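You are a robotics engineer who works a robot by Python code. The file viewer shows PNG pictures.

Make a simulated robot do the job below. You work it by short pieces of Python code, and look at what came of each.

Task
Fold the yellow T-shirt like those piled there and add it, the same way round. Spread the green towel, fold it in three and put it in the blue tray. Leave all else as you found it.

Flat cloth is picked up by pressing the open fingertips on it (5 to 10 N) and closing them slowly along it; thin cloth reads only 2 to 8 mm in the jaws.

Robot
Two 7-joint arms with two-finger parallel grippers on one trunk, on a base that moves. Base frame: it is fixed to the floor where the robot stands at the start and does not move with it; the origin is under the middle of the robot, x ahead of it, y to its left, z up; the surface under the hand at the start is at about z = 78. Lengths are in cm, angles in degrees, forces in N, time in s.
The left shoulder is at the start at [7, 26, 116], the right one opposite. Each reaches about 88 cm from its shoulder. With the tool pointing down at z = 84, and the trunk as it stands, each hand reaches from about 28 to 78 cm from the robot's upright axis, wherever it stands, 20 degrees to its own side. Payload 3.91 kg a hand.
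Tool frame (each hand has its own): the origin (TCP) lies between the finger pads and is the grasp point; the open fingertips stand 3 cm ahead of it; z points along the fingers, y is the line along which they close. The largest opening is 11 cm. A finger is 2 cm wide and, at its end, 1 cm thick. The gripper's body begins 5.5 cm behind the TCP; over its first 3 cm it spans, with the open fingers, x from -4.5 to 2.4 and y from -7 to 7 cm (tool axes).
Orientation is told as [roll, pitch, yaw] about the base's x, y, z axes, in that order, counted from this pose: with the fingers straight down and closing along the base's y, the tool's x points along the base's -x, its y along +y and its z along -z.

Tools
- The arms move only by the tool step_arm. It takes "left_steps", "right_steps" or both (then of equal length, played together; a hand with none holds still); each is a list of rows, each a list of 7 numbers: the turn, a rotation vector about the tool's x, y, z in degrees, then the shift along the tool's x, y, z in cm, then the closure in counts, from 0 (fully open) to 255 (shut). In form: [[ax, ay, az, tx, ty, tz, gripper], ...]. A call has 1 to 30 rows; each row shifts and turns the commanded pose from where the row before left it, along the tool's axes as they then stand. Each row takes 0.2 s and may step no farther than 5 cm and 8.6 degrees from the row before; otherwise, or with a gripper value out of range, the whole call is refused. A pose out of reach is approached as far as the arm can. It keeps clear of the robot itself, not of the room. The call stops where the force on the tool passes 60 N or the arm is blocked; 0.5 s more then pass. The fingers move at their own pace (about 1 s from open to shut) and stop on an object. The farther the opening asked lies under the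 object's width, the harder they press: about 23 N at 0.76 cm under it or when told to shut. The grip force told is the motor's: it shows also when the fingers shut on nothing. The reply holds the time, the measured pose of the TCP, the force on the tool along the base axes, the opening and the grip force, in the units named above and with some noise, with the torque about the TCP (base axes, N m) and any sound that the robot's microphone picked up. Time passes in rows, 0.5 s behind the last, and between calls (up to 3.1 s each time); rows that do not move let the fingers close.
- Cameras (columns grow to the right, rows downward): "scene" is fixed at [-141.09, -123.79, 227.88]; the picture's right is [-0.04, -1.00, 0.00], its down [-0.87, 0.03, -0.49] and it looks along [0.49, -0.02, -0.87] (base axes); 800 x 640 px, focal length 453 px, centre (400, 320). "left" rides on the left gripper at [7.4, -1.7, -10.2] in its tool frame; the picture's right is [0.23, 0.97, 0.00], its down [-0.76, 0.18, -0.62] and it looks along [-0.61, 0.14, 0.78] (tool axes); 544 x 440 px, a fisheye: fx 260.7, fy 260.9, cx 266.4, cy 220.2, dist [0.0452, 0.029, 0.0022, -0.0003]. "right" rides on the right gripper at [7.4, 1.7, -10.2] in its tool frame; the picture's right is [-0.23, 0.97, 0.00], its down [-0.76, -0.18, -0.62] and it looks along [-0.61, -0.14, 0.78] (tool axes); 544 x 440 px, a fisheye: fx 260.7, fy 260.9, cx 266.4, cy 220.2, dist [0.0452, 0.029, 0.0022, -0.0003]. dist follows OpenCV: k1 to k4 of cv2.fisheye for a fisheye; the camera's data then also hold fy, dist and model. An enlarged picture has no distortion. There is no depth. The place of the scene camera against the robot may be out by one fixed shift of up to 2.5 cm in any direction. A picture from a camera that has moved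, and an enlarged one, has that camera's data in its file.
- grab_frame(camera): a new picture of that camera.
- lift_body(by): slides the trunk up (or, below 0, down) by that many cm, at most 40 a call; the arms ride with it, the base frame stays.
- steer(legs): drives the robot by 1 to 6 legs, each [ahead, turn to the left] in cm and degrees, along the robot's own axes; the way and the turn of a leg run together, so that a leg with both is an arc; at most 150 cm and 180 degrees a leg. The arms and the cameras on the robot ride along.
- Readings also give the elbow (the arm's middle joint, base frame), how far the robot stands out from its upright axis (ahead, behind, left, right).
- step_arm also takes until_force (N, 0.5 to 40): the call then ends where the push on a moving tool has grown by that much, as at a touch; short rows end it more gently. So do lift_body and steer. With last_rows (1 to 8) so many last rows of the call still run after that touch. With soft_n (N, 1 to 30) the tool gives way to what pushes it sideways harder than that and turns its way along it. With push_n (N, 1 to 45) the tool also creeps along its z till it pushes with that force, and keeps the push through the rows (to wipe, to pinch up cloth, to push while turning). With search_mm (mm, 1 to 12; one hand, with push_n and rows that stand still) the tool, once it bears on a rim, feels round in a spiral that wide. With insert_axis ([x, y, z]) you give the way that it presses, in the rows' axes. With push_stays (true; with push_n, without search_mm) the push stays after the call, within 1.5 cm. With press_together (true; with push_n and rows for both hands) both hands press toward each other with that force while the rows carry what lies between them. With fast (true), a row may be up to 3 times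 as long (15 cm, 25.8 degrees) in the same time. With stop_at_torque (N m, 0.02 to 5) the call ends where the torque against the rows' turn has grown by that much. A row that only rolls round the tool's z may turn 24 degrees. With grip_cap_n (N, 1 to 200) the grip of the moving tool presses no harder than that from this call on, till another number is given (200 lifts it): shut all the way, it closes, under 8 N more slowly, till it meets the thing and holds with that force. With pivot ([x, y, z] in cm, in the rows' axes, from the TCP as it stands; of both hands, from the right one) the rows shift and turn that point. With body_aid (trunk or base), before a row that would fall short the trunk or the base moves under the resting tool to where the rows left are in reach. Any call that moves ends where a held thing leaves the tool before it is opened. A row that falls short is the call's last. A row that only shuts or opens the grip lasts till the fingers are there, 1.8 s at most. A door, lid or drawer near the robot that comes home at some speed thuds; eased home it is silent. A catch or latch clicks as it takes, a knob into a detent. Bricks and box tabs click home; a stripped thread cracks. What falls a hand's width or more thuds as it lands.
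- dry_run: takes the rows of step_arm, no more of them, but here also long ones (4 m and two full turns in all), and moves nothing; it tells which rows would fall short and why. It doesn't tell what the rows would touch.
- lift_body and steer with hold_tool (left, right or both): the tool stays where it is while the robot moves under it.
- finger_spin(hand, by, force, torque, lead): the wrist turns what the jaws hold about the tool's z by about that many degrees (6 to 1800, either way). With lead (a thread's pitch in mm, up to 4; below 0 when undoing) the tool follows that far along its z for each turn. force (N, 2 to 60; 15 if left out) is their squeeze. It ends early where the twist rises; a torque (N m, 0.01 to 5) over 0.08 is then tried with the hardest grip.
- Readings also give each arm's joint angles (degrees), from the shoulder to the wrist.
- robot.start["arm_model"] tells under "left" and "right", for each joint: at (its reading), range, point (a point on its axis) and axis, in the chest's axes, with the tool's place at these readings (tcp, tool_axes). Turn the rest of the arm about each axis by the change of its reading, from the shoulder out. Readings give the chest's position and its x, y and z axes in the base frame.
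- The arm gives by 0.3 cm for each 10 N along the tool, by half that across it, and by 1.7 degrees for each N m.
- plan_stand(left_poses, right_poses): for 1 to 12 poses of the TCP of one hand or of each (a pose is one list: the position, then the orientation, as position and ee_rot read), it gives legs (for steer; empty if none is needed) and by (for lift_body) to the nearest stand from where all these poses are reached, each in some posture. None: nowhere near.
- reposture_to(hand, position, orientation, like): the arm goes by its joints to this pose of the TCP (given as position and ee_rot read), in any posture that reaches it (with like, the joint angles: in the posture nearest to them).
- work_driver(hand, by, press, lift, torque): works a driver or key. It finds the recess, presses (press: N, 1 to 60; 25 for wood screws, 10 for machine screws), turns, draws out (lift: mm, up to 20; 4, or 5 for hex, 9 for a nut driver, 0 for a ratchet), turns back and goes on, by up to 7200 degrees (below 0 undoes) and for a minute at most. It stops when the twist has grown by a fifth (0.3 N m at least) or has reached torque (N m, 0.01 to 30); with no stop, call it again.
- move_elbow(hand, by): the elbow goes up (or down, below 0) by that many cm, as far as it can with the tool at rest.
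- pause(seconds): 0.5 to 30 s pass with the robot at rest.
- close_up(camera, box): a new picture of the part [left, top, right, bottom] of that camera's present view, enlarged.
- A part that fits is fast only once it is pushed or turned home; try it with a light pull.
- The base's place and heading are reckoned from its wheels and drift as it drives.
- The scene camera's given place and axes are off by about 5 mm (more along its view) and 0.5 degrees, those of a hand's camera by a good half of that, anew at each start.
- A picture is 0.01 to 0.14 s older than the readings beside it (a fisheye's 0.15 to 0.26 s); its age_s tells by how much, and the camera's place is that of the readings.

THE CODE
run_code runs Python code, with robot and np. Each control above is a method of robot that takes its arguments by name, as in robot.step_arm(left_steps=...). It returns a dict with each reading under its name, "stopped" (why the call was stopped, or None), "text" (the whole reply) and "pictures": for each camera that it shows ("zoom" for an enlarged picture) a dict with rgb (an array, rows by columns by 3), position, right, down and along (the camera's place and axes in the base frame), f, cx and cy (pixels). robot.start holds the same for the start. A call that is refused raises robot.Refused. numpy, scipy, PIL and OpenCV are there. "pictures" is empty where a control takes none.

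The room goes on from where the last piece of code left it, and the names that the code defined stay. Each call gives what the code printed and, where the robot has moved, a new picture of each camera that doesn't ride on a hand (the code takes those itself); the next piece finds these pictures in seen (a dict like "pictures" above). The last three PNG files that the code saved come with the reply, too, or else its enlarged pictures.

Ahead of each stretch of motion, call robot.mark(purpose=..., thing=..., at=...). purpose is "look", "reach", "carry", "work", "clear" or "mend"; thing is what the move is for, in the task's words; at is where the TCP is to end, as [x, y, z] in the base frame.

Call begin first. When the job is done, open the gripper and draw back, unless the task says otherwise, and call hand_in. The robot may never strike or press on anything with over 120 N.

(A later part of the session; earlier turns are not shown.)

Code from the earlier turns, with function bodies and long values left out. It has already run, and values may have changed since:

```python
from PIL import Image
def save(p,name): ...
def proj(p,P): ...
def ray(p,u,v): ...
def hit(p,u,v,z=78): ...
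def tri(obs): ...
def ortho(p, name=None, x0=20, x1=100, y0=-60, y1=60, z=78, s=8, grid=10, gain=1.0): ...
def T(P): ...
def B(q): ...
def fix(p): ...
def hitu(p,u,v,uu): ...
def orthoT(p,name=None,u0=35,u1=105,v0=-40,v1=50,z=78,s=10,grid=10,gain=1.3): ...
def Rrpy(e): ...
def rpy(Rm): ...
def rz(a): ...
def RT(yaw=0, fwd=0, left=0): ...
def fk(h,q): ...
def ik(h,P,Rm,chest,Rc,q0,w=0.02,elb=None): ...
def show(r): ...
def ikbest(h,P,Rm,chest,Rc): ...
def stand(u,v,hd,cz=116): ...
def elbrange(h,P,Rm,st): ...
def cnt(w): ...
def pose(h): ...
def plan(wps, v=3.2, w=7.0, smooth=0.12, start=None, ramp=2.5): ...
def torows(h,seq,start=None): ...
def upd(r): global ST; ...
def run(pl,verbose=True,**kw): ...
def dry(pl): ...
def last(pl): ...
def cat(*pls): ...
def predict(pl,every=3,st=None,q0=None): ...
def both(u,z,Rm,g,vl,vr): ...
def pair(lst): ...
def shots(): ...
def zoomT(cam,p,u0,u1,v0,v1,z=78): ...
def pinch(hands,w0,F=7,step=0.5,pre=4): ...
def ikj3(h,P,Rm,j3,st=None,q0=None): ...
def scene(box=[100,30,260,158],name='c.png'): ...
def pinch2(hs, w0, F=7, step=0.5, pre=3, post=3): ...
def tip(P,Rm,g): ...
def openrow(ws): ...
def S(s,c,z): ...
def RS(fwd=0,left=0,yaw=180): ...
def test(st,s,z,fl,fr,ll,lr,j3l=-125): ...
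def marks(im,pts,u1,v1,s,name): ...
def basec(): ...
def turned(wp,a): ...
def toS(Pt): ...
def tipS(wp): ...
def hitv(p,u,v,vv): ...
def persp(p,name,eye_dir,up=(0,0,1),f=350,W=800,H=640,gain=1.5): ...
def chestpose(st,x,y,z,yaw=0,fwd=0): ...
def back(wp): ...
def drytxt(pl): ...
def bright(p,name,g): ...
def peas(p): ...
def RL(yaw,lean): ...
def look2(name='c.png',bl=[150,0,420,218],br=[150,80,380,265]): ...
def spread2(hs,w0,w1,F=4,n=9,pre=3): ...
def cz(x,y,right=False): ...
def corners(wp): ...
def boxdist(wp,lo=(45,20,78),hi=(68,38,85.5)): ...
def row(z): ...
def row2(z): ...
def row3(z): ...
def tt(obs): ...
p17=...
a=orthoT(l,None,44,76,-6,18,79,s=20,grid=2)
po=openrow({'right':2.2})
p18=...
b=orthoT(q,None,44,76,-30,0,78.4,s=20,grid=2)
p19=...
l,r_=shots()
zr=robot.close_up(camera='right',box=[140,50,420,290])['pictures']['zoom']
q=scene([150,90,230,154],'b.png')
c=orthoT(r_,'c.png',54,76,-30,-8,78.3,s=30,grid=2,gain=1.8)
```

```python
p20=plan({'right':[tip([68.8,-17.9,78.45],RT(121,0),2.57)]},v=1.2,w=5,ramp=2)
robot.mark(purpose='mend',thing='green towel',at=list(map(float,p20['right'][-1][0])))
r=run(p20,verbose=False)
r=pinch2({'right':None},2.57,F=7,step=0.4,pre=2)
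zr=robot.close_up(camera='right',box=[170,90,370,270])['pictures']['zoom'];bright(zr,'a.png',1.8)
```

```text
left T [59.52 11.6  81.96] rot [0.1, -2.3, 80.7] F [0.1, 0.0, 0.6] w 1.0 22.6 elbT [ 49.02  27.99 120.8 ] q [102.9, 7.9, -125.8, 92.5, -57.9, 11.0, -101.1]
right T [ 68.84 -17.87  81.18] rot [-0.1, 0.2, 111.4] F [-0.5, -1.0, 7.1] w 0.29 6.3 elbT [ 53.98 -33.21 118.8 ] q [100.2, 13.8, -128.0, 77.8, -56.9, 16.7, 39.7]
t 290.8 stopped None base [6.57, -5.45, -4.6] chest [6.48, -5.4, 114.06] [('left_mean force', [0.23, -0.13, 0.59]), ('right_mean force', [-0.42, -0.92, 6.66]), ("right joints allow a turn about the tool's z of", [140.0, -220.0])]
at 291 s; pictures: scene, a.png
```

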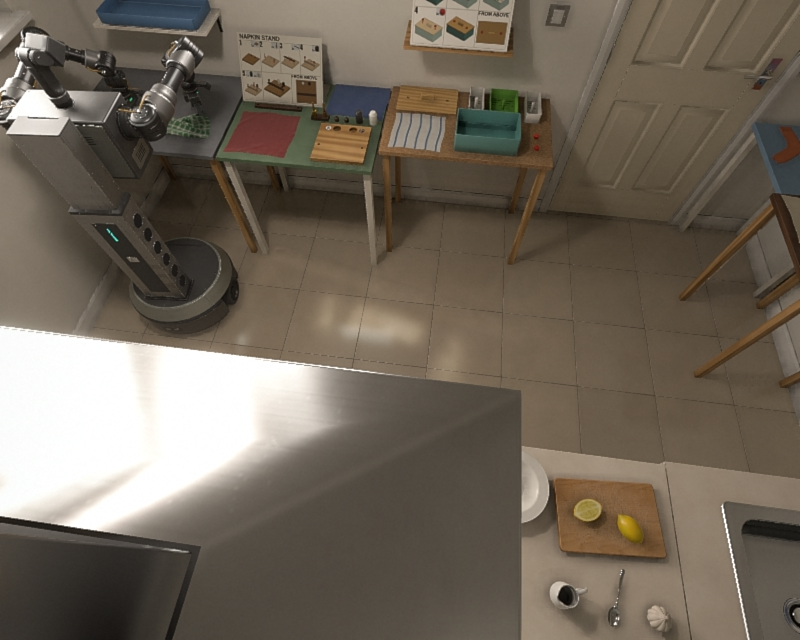

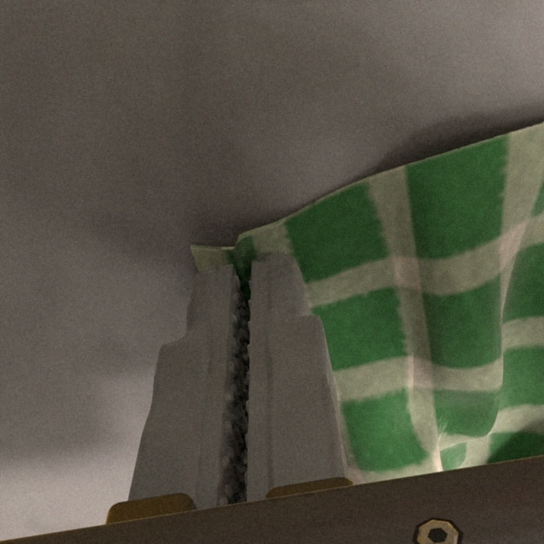

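```python
p21=plan({'right':[tip([68.6,-19.0,80.3],RT(117,2),0),tip([67.3,-23.0,83.0],RT(104,8),0),tip([63.8,-25.3,84.0],RT(94,16),0),tip([60.0,-25.8,82.8],RT(90,24),0),tip([57.9,-25.9,80.7],RT(90,28),0)]},v=1.3,w=5,ramp=2,smooth=0.25)
dry(p21)
robot.mark(purpose='mend',thing='green towel',at=list(map(float,p21['right'][-1][0])))
r=run(p21)
l,r_=shots()
zl,zr=look2('a.png',[150,0,430,280],[130,60,400,300])
q=scene([150,90,230,154],'b.png')
```

```text
16 rows: every row is in reach
left T [59.57 11.56 81.95] rot [0.1, -2.2, 80.7] F [0.1, -1.4, 1.4] w 1.0 23.0 elbT [ 49.02  27.99 120.8 ] q [102.9, 7.9, -125.7, 92.6, -57.9, 11.0, -101.1]
right T [ 56.52 -25.94  83.13] rot [-27.7, -0.5, 80.9] F [1.0, 1.5, 0.3] w 0.26 5.4 elbT [ 50.32 -46.17 118.5 ] q [100.7, 34.5, -123.7, 131.5, -66.3, -38.5, 97.8]
t 294.5 stopped None base [6.57, -5.45, -4.6] chest [6.54, -5.43, 114.08] [("right joints allow a turn about the tool's z of", [70.0, -270.0])]
at 295 s; pictures: scene, a.png, b.png
```

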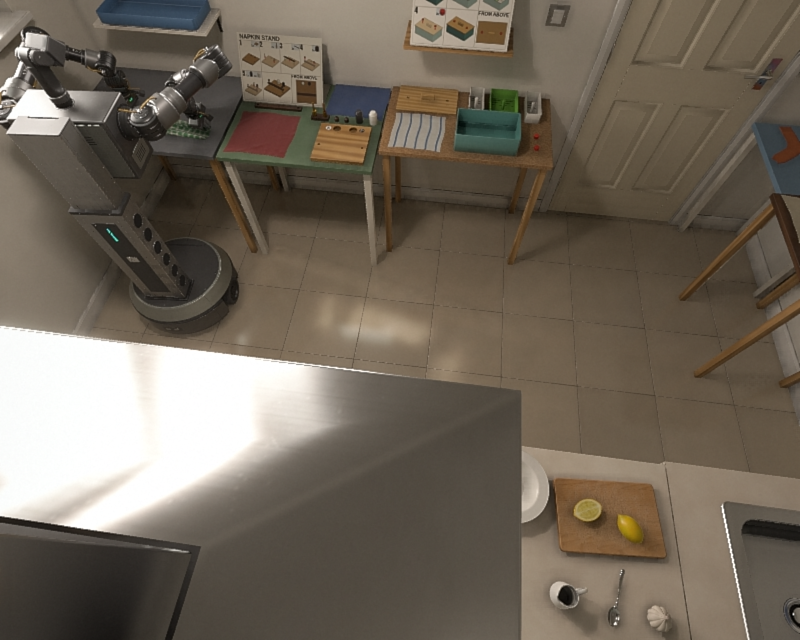

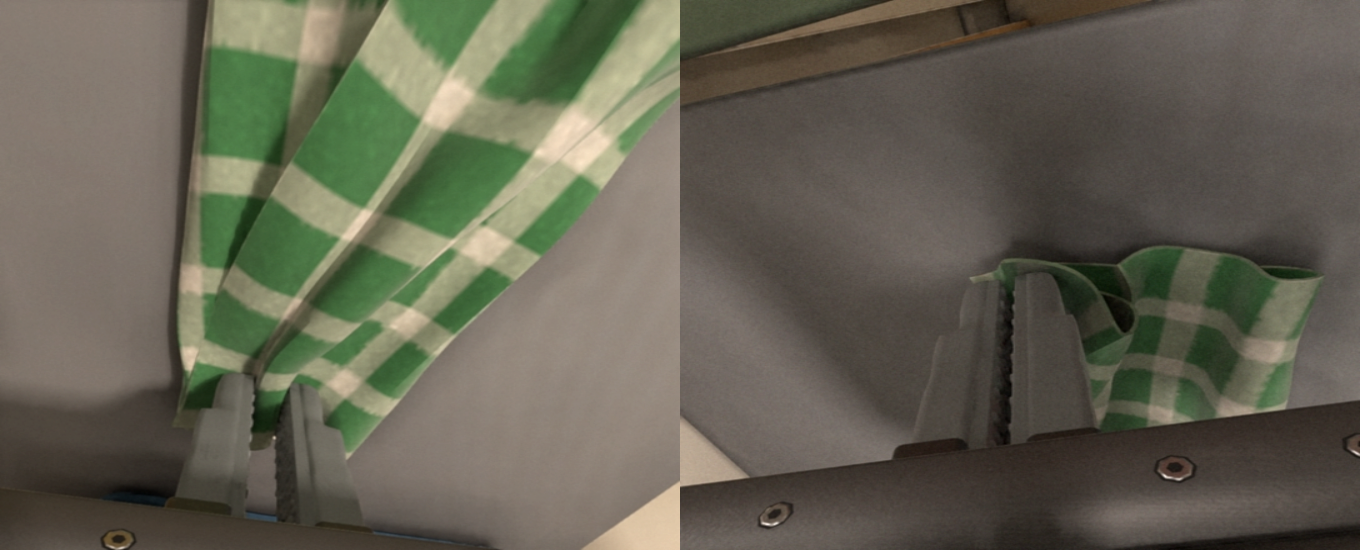

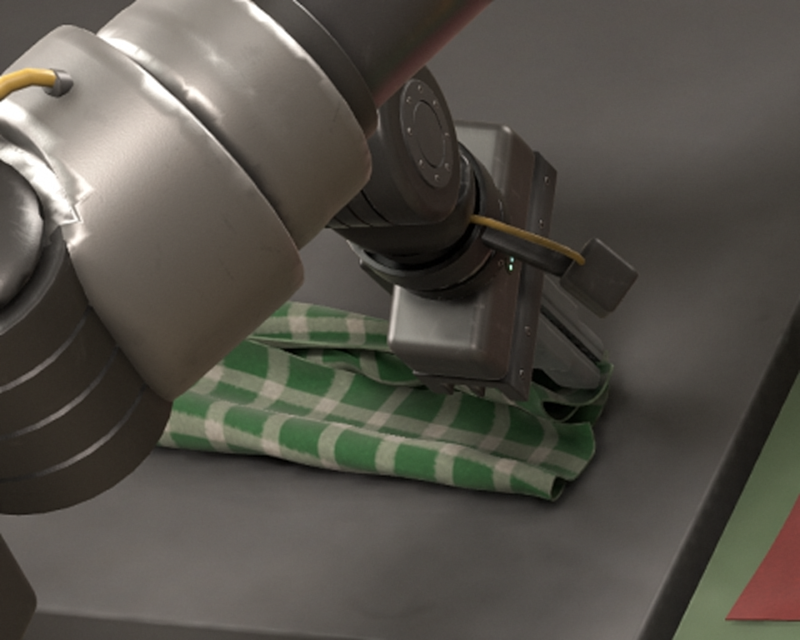

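```python
a=orthoT(l,None,46,70,-6,18,79,s=22,grid=2);b=orthoT(q,None,46,70,-30,-2,79,s=22,grid=2);c=orthoT(r_,None,46,70,-30,-14,79,s=22,grid=2,gain=2.0)
Image.fromarray(np.hstack([a,b,c])).save('a.png')
zr=robot.close_up(camera='right',box=[225,140,345,260])['pictures']['zoom'];bright(zr,'b.png',2.4)
q2=scene([190,112,220,142],'c.png');bright(q2,'c.png',1.8)
```

```text
at 295 s; pictures: a.png, b.png, c.png
```

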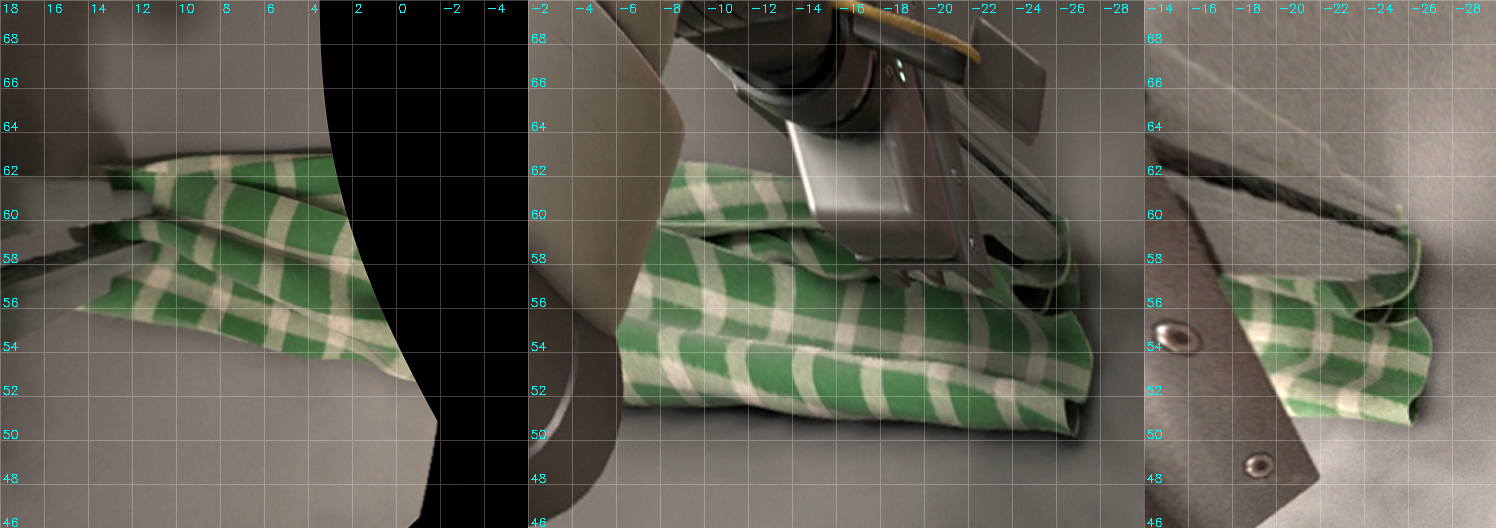

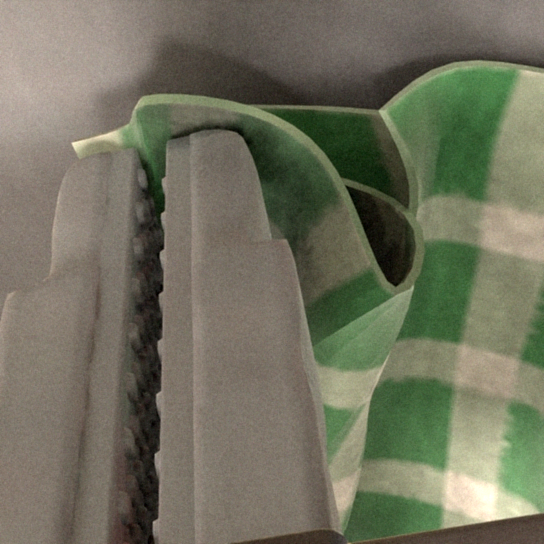

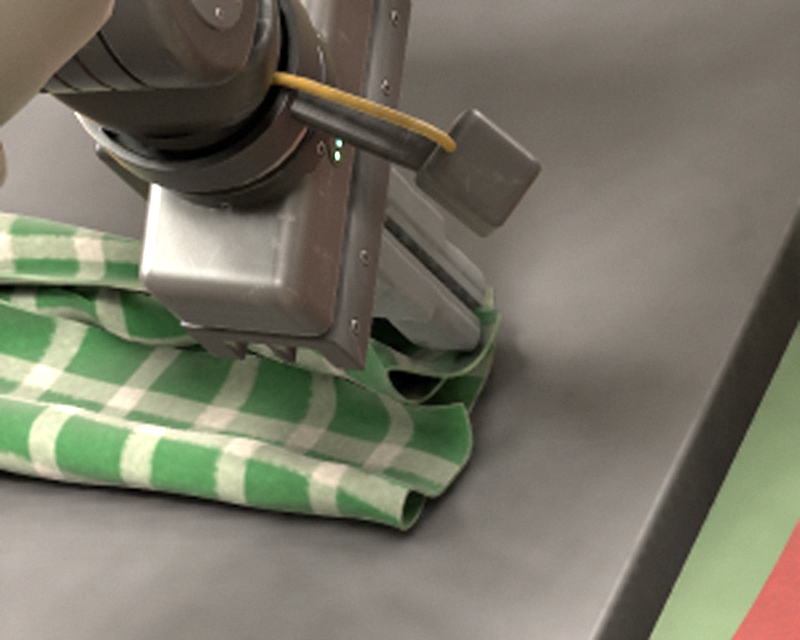

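```python
p22=plan({'right':[tip([60.5,-25.3,83.0],RT(90,20),0),tip([66.5,-24.2,84.0],RT(95,10),0),tip([74.0,-21.8,80.8],RT(108,8),0)]},v=1.8,w=6,ramp=2,smooth=0.25)
dry(p22);predict(p22,4)
robot.mark(purpose='mend',thing='green towel',at=list(map(float,p22['right'][-1][0])))
r=run(p22,verbose=False)
po=openrow({'left':3.0})
p23=plan({'left':[tip([59.3,11.4,82.3],RT(90,0,2),3.0),tip([55.3,6.0,82.3],RT(90,0,2),2.8)]},v=1.8,w=5,ramp=2,start=last(po),smooth=0.25)
robot.mark(purpose='mend',thing='green towel',at=list(map(float,B([55.3,6,81.2]))))
r=run(cat(po,p23))
l,r_=shots()
bright(l,'a.png',1.3)
q=scene([150,90,230,154],'b.png')
a=orthoT(l,None,46,76,-6,18,79,s=20,grid=2);b=orthoT(q,None,46,76,-30,-2,78.6,s=20,grid=2)
Image.fromarray(np.hstack([a,b])).save('c.png')
```

```text
12 rows: every row is in reach
r 0 [ 57.2 -25.8  83.7] [ 102.   35. -123.  130.  -66.  -34.   96.] err 0.0 elb [ 50. -46. 119.] wr [ 49. -26. 101.]
r 4 [ 63.2 -24.7  86.5] [ 105.   33. -119.  110.  -64.   -9.   77.] err 0.0 elb [ 50. -45. 121.] wr [ 59. -25. 105.]
r 8 [ 69.7 -23.   85.4] [ 103.   25. -121.   88.  -62.    4.   57.] err 0.0 elb [ 52. -40. 121.] wr [ 67. -23. 104.]
r 11 [ 73.6 -21.8  83.8] [ 100.   19. -124.   75.  -59.   10.   44.] err 0.0 elb [ 53. -36. 119.] wr [ 71. -22. 103.]
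left T [55.22  5.9  85.25] rot [0.0, -1.8, 80.8] F [0.4, 0.0, 0.1] w 2.69 0.2 elbT [ 48.98  25.15 123.  ] q [105.8, 3.8, -119.6, 100.9, -61.2, 10.4, -89.3]
right T [ 73.56 -21.83  83.73] rot [-7.6, 2.8, 98.4] F [0.2, -0.2, 0.3] w 0.26 5.5 elbT [ 53.47 -36.34 119.2 ] q [100.7, 18.8, -124.1, 74.9, -59.1, 10.1, 45.0]
t 299.8 stopped None base [6.57, -5.45, -4.6] chest [6.55, -5.44, 114.09] [("left joints allow a turn about the tool's z of", [90.0, -260.0])]
at 300 s; pictures: scene, a.png, b.png, c.png
```

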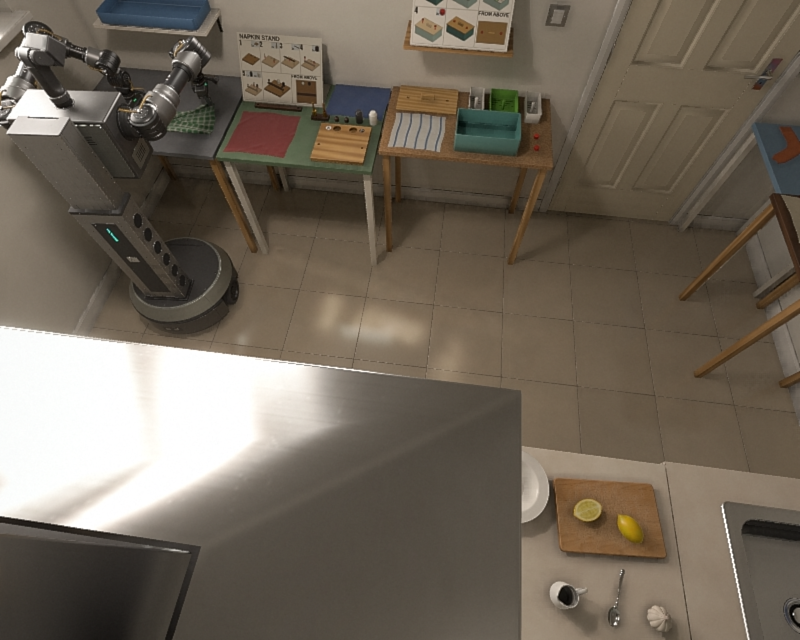

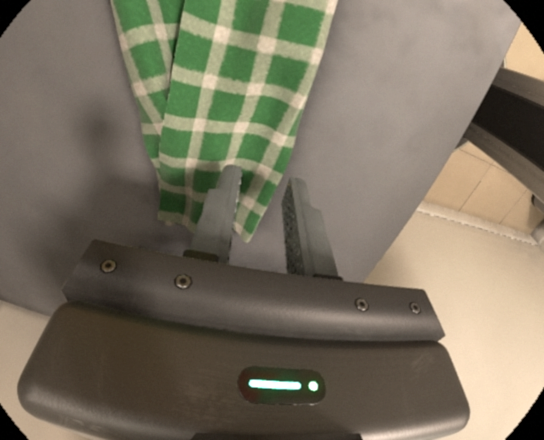

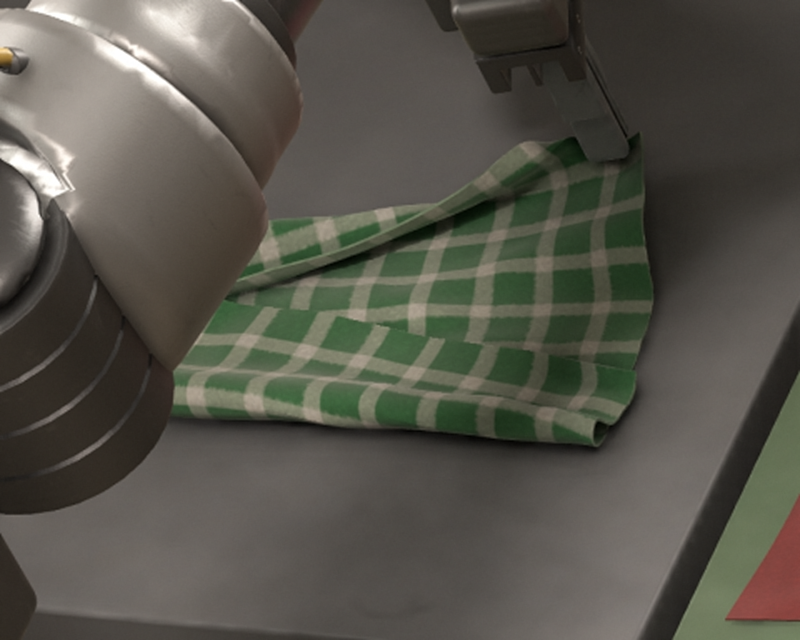

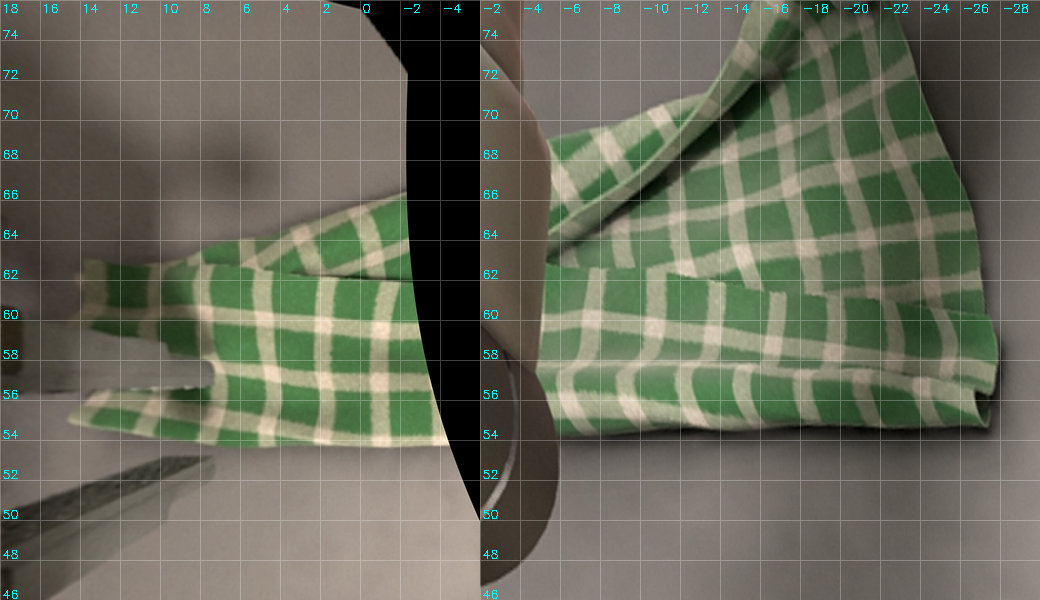

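```python
p24=plan({'left':[tip([54.8,7.3,81.0],RT(90,3,2),2.69),tip([54.7,7.5,78.6],RT(90,4,1),2.69)]},v=1.3,w=5,ramp=2,smooth=0.25)
robot.mark(purpose='mend',thing='green towel',at=list(map(float,p24['left'][-1][0])))
r=run(p24,verbose=False)
r=pinch2({'left':None},2.69,F=6,step=0.45,pre=2)
zl=robot.close_up(camera='left',box=[160,60,380,280])['pictures']['zoom'];bright(zl,'a.png',1.4)
```

```text
left T [54.6   7.42 81.12] rot [-4.2, -0.8, 80.7] F [0.1, -0.5, 5.1] w 0.23 22.9 elbT [ 49.33  26.72 120.  ] q [101.5, 6.2, -122.1, 104.7, -58.4, -0.5, -88.6]
right T [ 73.53 -21.84  83.76] rot [-7.7, 2.8, 98.4] F [0.2, -0.1, 0.1] w 0.26 5.5 elbT [ 53.47 -36.34 119.2 ] q [100.7, 18.8, -124.1, 74.9, -59.1, 10.1, 45.0]
t 304.0 stopped None base [6.57, -5.45, -4.6] chest [6.5, -5.43, 114.09] [('left_mean force', [0.02, 0.07, 4.46]), ('right_mean force', [0.21, -0.11, 0.13]), ("left joints allow a turn about the tool's z of", [90.0, -260.0])]
at 304 s; pictures: scene, a.png
```

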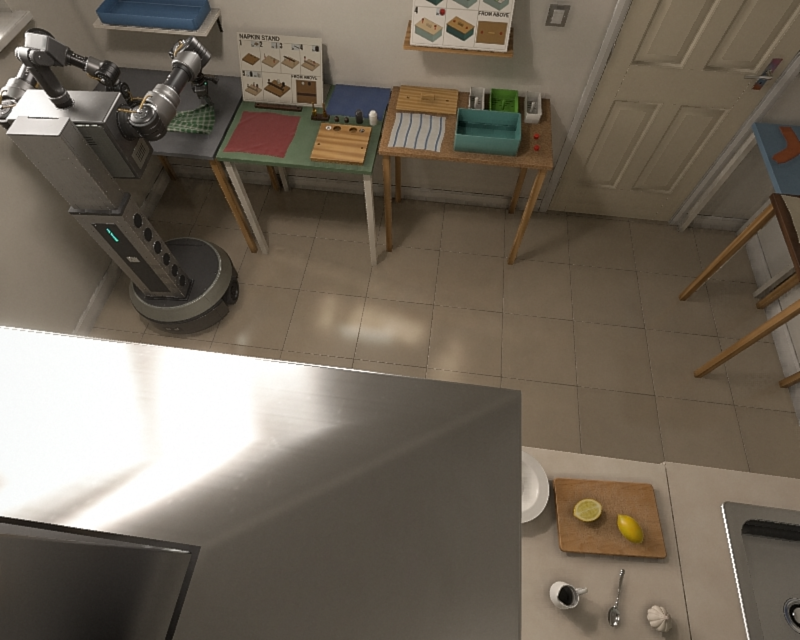

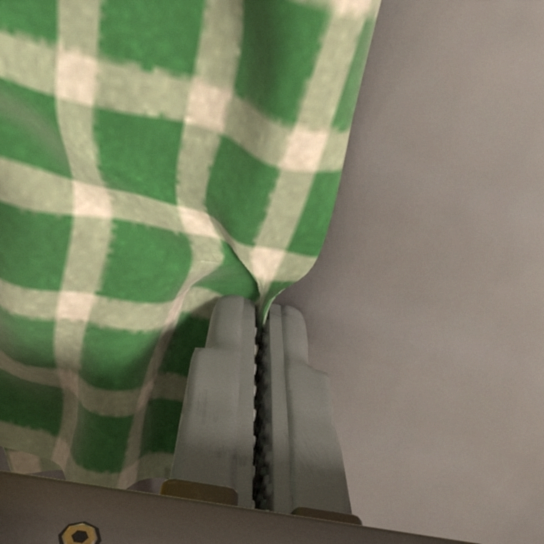

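```python
p25=plan({'left':[tip([56,7.6,86],RT(90,4,1),0),tip([64,8.5,99],RT(90,8,0),0),tip([68.5,9.0,103.5],RT(90,10,0),0)],
          'right':[tip([73.6,-21.5,81.5],RT(106,8),0),tip([73,-20.0,84],RT(102,8),0),tip([72.5,-19.5,85],RT(100,8),0)]},v=2.6,w=6,ramp=3,smooth=0.3)
dry(p25);predict(p25,4)
robot.mark(purpose='mend',thing='green towel',at=list(map(float,p25['left'][-1][0])))
r=run(p25)
l,r_=shots()
Image.fromarray(np.clip(np.hstack([l['rgb'],r_['rgb']])*1.3,0,255).astype(np.uint8)).save('a.png')
q=scene([110,45,235,145],'b.png')
```

```text
14 rows: every row is in reach
l 0 [54.7  7.4 81.9] [ 102.    6. -122.  105.  -59.    0.  -88.] err 0.0 elb [ 49.  27. 121.] wr [ 53.   7. 101.]
l 4 [57.   7.7 90.5] [ 112.    8. -118.  104.  -62.   11.  -90.] err 0.0 elb [ 47.  28. 127.] wr [ 56.   7. 109.]
l 8 [61.8  8.3 98.9] [ 120.    8. -117.   94.  -65.   21.  -99.] err 0.0 elb [ 45.  27. 132.] wr [ 59.   8. 118.]
l 12 [ 67.4   8.9 105.9] [ 125.    4. -120.   78.  -67.   30. -111.] err 0.0 elb [ 44.  25. 134.] wr [ 64.   9. 125.]
l 13 [ 68.    9.  106.5] [ 125.    3. -121.   76.  -67.   31. -112.] err 0.0 elb [ 44.  24. 135.] wr [ 65.   9. 125.]
r 0 [ 73.5 -21.8  83.8] [ 101.   19. -124.   75.  -59.   10.   45.] err 0.0 elb [ 53. -36. 119.] wr [ 71. -22. 103.]
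r 4 [ 73.1 -21.3  84.8] [ 102.   19. -123.   76.  -60.   10.   48.] err 0.0 elb [ 53. -36. 120.] wr [ 70. -21. 104.]
r 8 [ 72.7 -20.4  86.4] [ 103.   19. -122.   77.  -62.   10.   52.] err 0.0 elb [ 53. -36. 121.] wr [ 70. -20. 105.]
r 12 [ 72.1 -19.6  87.8] [ 104.   18. -120.   79.  -64.   11.   56.] err 0.0 elb [ 53. -36. 122.] wr [ 70. -20. 107.]
r 13 [ 72.1 -19.5  88. ] [ 104.   18. -120.   79.  -64.   11.   56.] err 0.0 elb [ 53. -36. 122.] wr [ 69. -20. 107.]
left T [ 68.02   8.88 106.22] rot [-10.1, -0.3, 80.7] F [0.5, 0.1, -0.3] w 0.22 23.2 elbT [ 44.16  24.26 134.3 ] q [124.6, 3.1, -120.3, 75.8, -67.3, 30.8, -112.4]
right T [ 72.19 -19.48  87.91] rot [-7.9, 1.5, 90.4] F [0.3, -0.3, 0.1] w 0.26 5.3 elbT [ 53.13 -36.09 121.5 ] q [104.0, 18.5, -119.4, 79.1, -64.6, 10.2, 56.3]
t 307.3 stopped None base [6.57, -5.45, -4.6] chest [6.56, -5.42, 114.08] [("left joints allow a turn about the tool's z of", [70.0, -290.0]), ("right joints allow a turn about the tool's z of", [120.0, -240.0])]
at 308 s; pictures: scene, a.png, b.png
```

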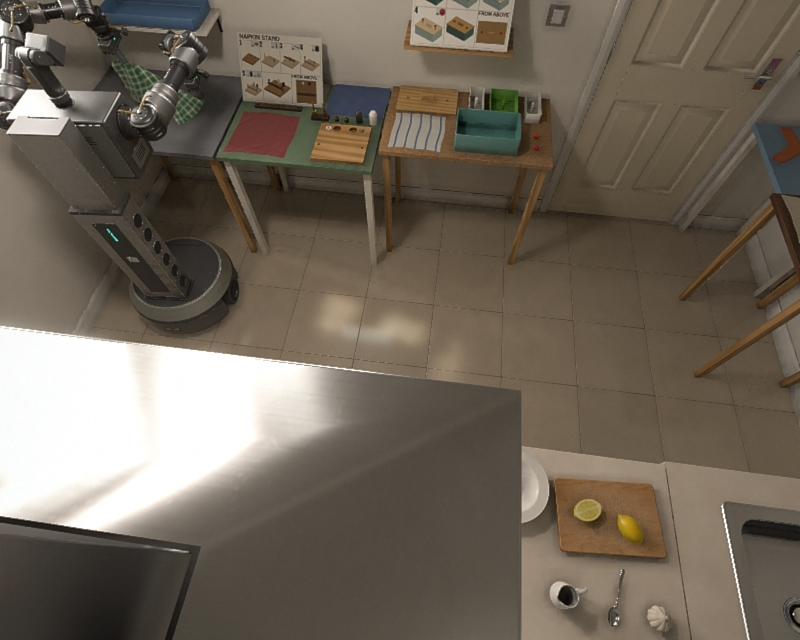

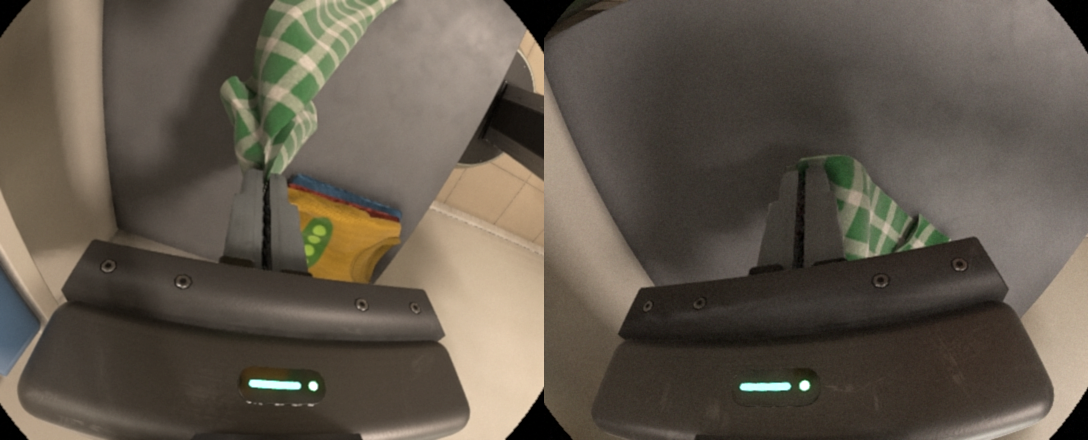

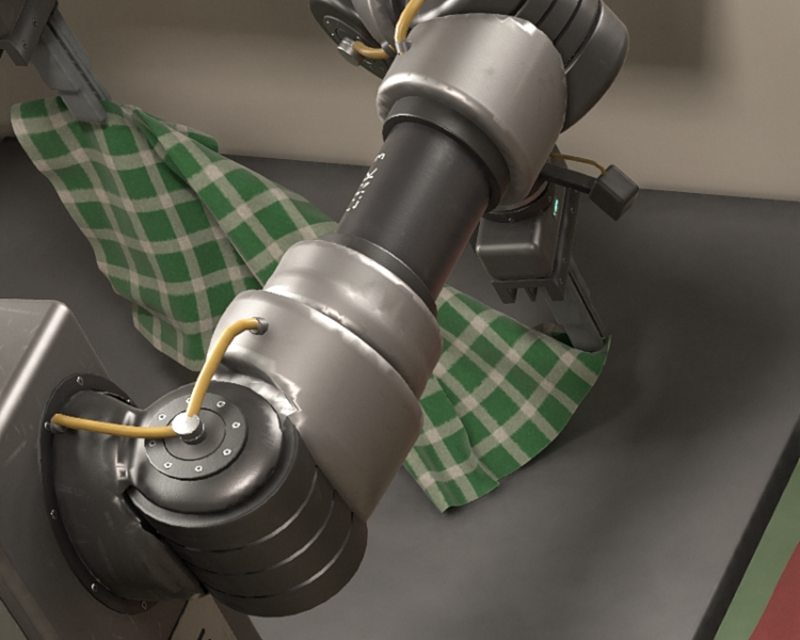

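```python
q2=scene([108,55,158,108],'a.png');bright(q2,'a.png',1.6)
zl=robot.close_up(camera='left',box=[200,0,400,200])['pictures']['zoom'];bright(zl,'b.png',1.4)
for x,y in [(12,110),(100,265),(135,328),(200,370),(445,510)]:
    print((x,y),[np.round(T(hitu(q,x,y,uu)),1).tolist() for uu in (64,67,70)],np.round(T(hit(q,x,y,78.3)),1))
```

```text
(12, 110) [[64.0, 10.9, 106.0], [67.0, 13.5, 104.0], [70.0, 16.0, 102.0]] [105.7  45.9  78.3]
(100, 265) [[64.0, 10.9, 94.4], [67.0, 13.4, 92.2], [70.0, 15.9, 90.0]] [86.1 29.4 78.3]
(135, 328) [[64.0, 11.0, 89.3], [67.0, 13.5, 87.1], [70.0, 16.0, 84.8]] [78.6 23.2 78.3]
(200, 370) [[64.0, 7.5, 86.1], [67.0, 10.0, 83.8], [70.0, 12.4, 81.5]] [74.1 15.8 78.3]
(445, 510) [[64.0, -7.1, 75.1], [67.0, -4.8, 72.6], [70.0, -2.6, 70.1]] [60.2 -9.9 78.3]
at 308 s; pictures: a.png, b.png
```

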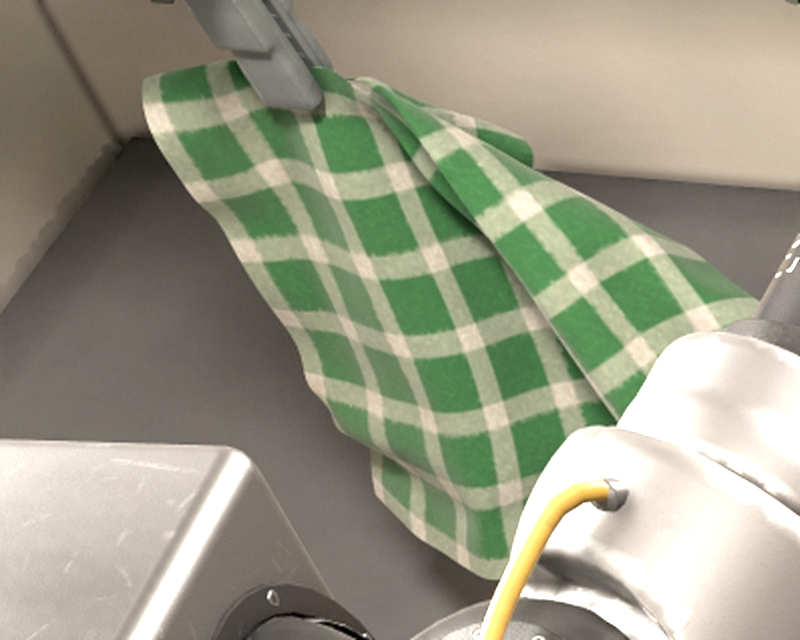

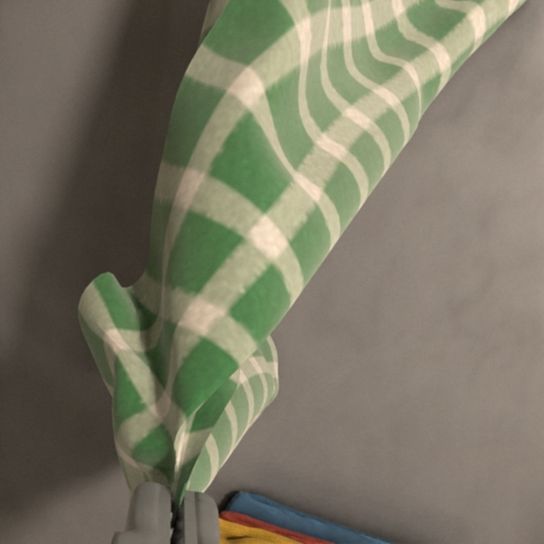

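```python
p26=plan({'left':[tip([69.3,8.0,97.8],RT(90,10,0),0),tip([60.5,7.5,88.5],RT(90,6,1),0),tip([52.0,7.2,80.2],RT(90,2,2),0)],
          'right':[tip([72.3,-22,83],RT(97,8),0),tip([72,-23.8,81.5],RT(93,8),0),tip([71.8,-24.2,81],RT(90,8),0)]},v=2.2,w=6,ramp=2.5,smooth=0.15)
dry(p26)
robot.mark(purpose='mend',thing='green towel',at=list(map(float,p26['left'][-1][0])))
r=run(p26)
l,r_=shots()
Image.fromarray(np.clip(np.hstack([l['rgb'],r_['rgb']])*1.3,0,255).astype(np.uint8)).save('a.png')
q=scene([130,70,235,154],'b.png')
a=orthoT(l,None,44,80,-6,22,78.4,s=18,grid=2);b=orthoT(q,None,44,80,-32,-2,78.6,s=18,grid=2)
Image.fromarray(np.hstack([a,b])).save('c.png')
```

```text
16 rows: every row is in reach
left T [51.77  7.15 83.17] rot [-1.8, -1.7, 80.6] F [0.9, -0.5, 0.4] w 0.22 22.3 elbT [ 49.05  26.58 121.7 ] q [103.9, 6.0, -119.9, 110.1, -60.8, 2.2, -83.5]
right T [ 71.39 -24.23  83.99] rot [-7.7, -0.1, 81.0] F [0.0, 0.3, 0.1] w 0.26 5.8 elbT [ 52.61 -40.33 118.7 ] q [99.9, 25.2, -119.0, 81.8, -62.9, 5.6, 61.8]
t 311.3 stopped None base [6.57, -5.45, -4.6] chest [6.56, -5.41, 114.06] [("left joints allow a turn about the tool's z of", [90.0, -260.0]), ("right joints allow a turn about the tool's z of", [120.0, -240.0])]
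at 311 s; pictures: scene, a.png, b.png, c.png
```

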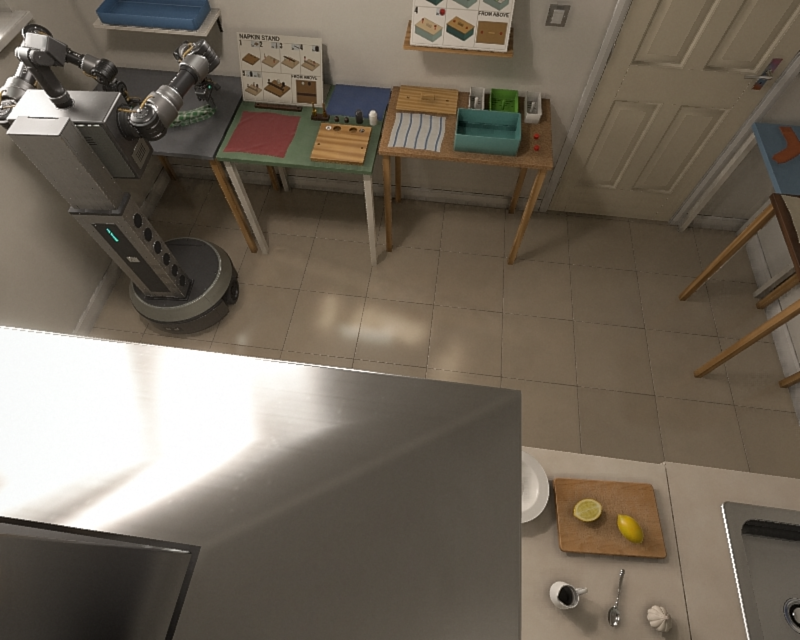

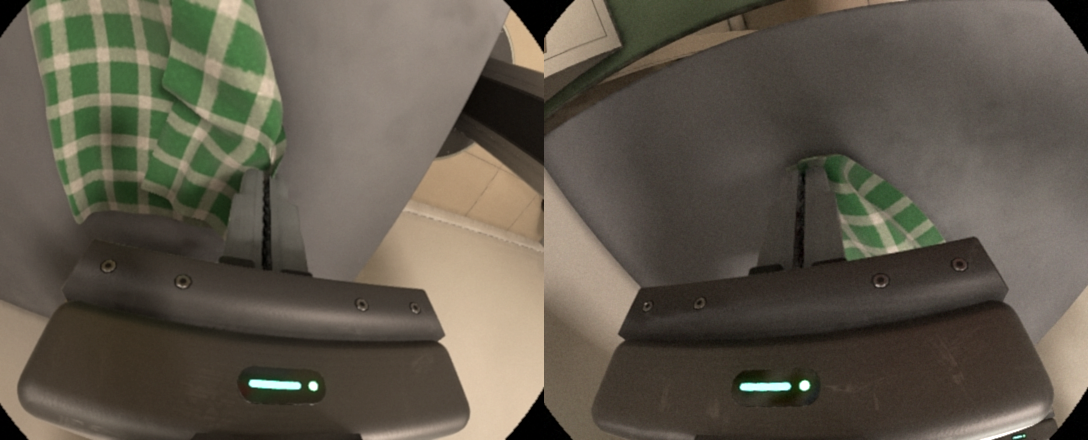

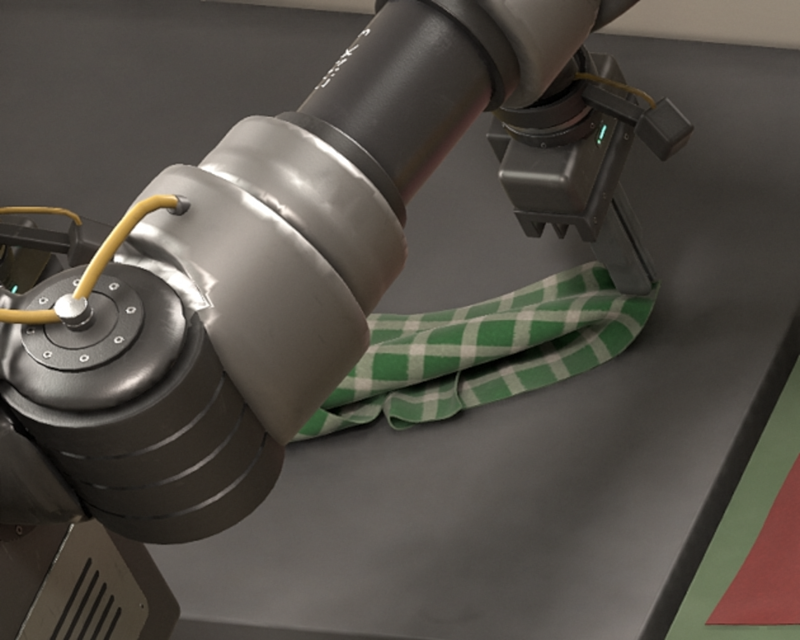

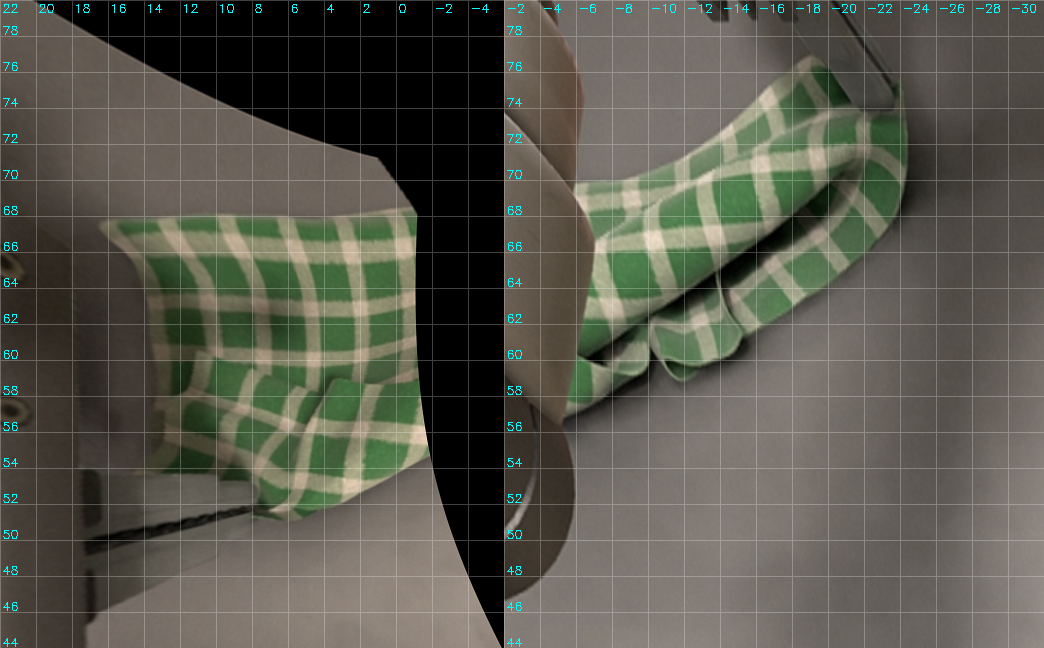

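```python
zl=robot.close_up(camera='left',box=[20,60,220,260])['pictures']['zoom'];bright(zl,'a.png',1.7)
```

```text
at 311 s; pictures: a.png
```

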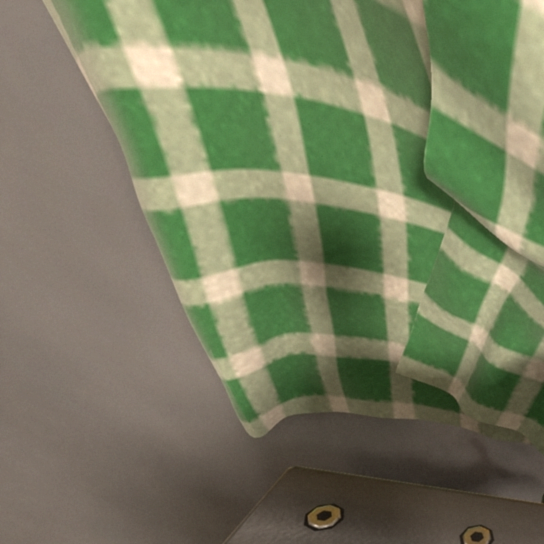

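```python
p27=plan({'left':[tip([47.3,7.0,79.6],RT(90,0,2),0)],'right':[tip([68.8,-24.0,81],RT(90,8),0)]},v=1.2,w=6,ramp=2)
robot.mark(purpose='mend',thing='green towel',at=list(map(float,p27['left'][-1][0])))
r=run(p27)
l,r_=shots()
zl=robot.close_up(camera='left',box=[20,30,260,270])['pictures']['zoom'];bright(zl,'a.png',1.7)
orthoT(l,'b.png',42,76,-6,22,78.4,s=20,grid=2);
```

```text
left T [47.39  6.8  82.68] rot [0.2, -2.3, 80.6] F [0.7, -0.5, 0.2] w 0.22 22.8 elbT [ 49.26  25.9  121.2 ] q [103.0, 5.1, -118.9, 117.1, -61.8, 0.3, -76.3]
right T [ 68.32 -24.08  83.98] rot [-8.2, -0.2, 80.6] F [-0.1, 0.6, 0.1] w 0.26 5.5 elbT [ 51.96 -41.95 119.2 ] q [101.0, 27.7, -118.9, 91.2, -62.8, 1.6, 68.1]
t 312.6 stopped None base [6.58, -5.45, -4.6] chest [6.53, -5.47, 114.06] [("left joints allow a turn about the tool's z of", [100.0, -250.0]), ("right joints allow a turn about the tool's z of", [110.0, -250.0])]
at 313 s; pictures: scene, a.png, b.png
```

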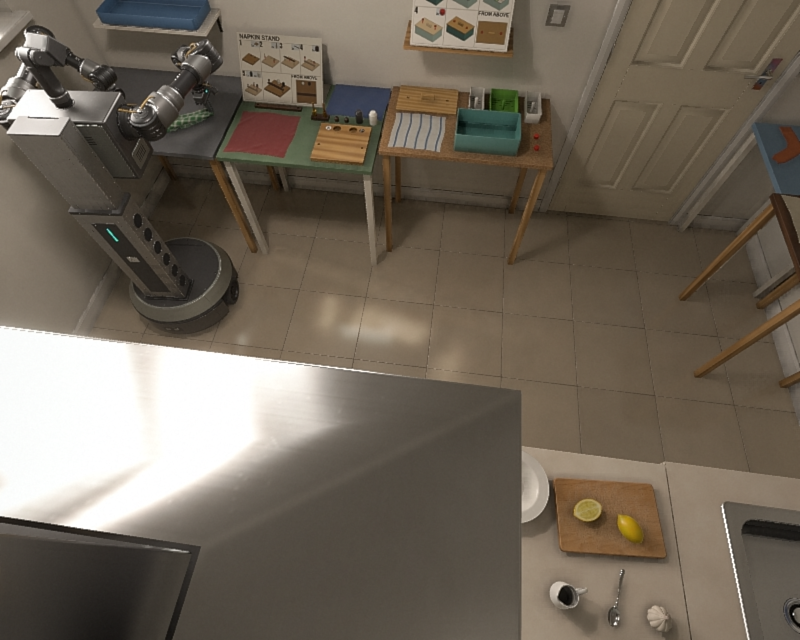

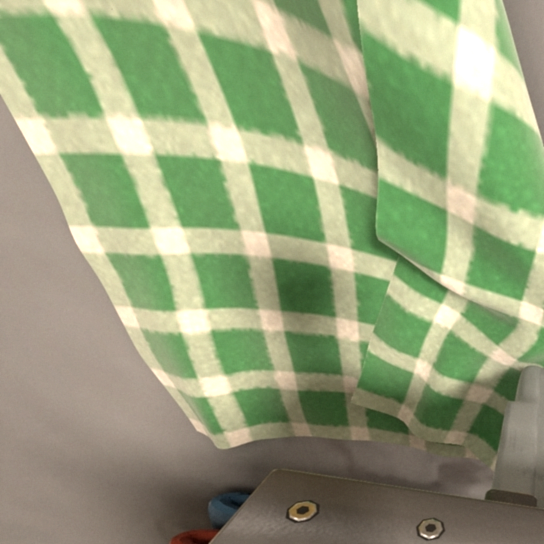

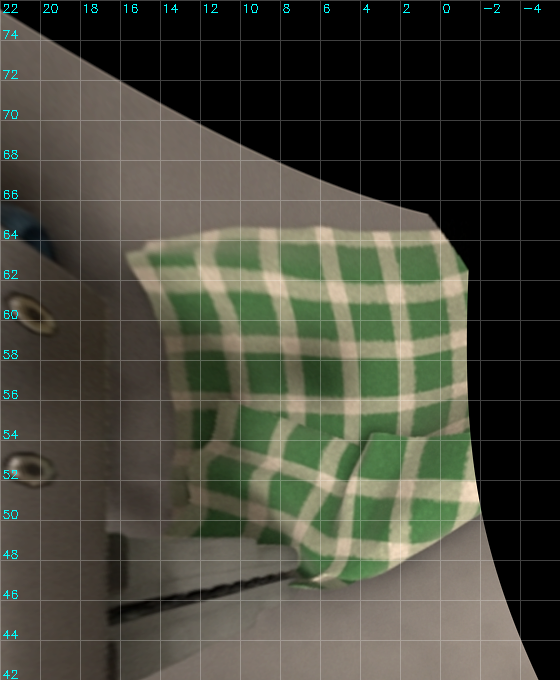

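```python
po=openrow({'left':2.0})
p28=plan({'left':[tip([47.8,7.2,83.0],RT(90,0,2),2.2),tip([56,10.5,85.0],RT(90,0,2),2.6),tip([62.8,12.3,83.5],RT(90,0,2),2.6)]},v=2.4,w=5,ramp=2,start=last(po),smooth=0.25)
robot.mark(purpose='mend',thing='green towel',at=list(map(float,B([62.8,12.3,81.2]))))
r=run(cat(po,p28))
l,r_=shots()
zl=robot.close_up(camera='left',box=[170,30,400,260])['pictures']['zoom'];bright(zl,'a.png',1.5)
orthoT(l,'b.png',50,72,2,20,78.4,s=30,grid=2);
```

```text
left T [62.75 12.36 86.53] rot [0.0, -1.8, 81.1] F [0.0, 0.0, 0.2] w 2.62 0.1 elbT [ 48.5   28.11 123.2 ] q [106.5, 8.2, -124.1, 86.7, -61.1, 17.5, -106.5]
right T [ 68.37 -24.07  83.97] rot [-8.2, -0.1, 80.6] F [0.3, 0.0, 0.0] w 0.26 5.5 elbT [ 52.06 -41.94 119.3 ] q [100.9, 27.7, -118.9, 91.1, -62.8, 1.7, 68.1]
t 315.4 stopped None base [6.57, -5.45, -4.6] chest [6.57, -5.44, 114.13] [("left joints allow a turn about the tool's z of", [70.0, -280.0])]
at 315 s; pictures: scene, a.png, b.png
```

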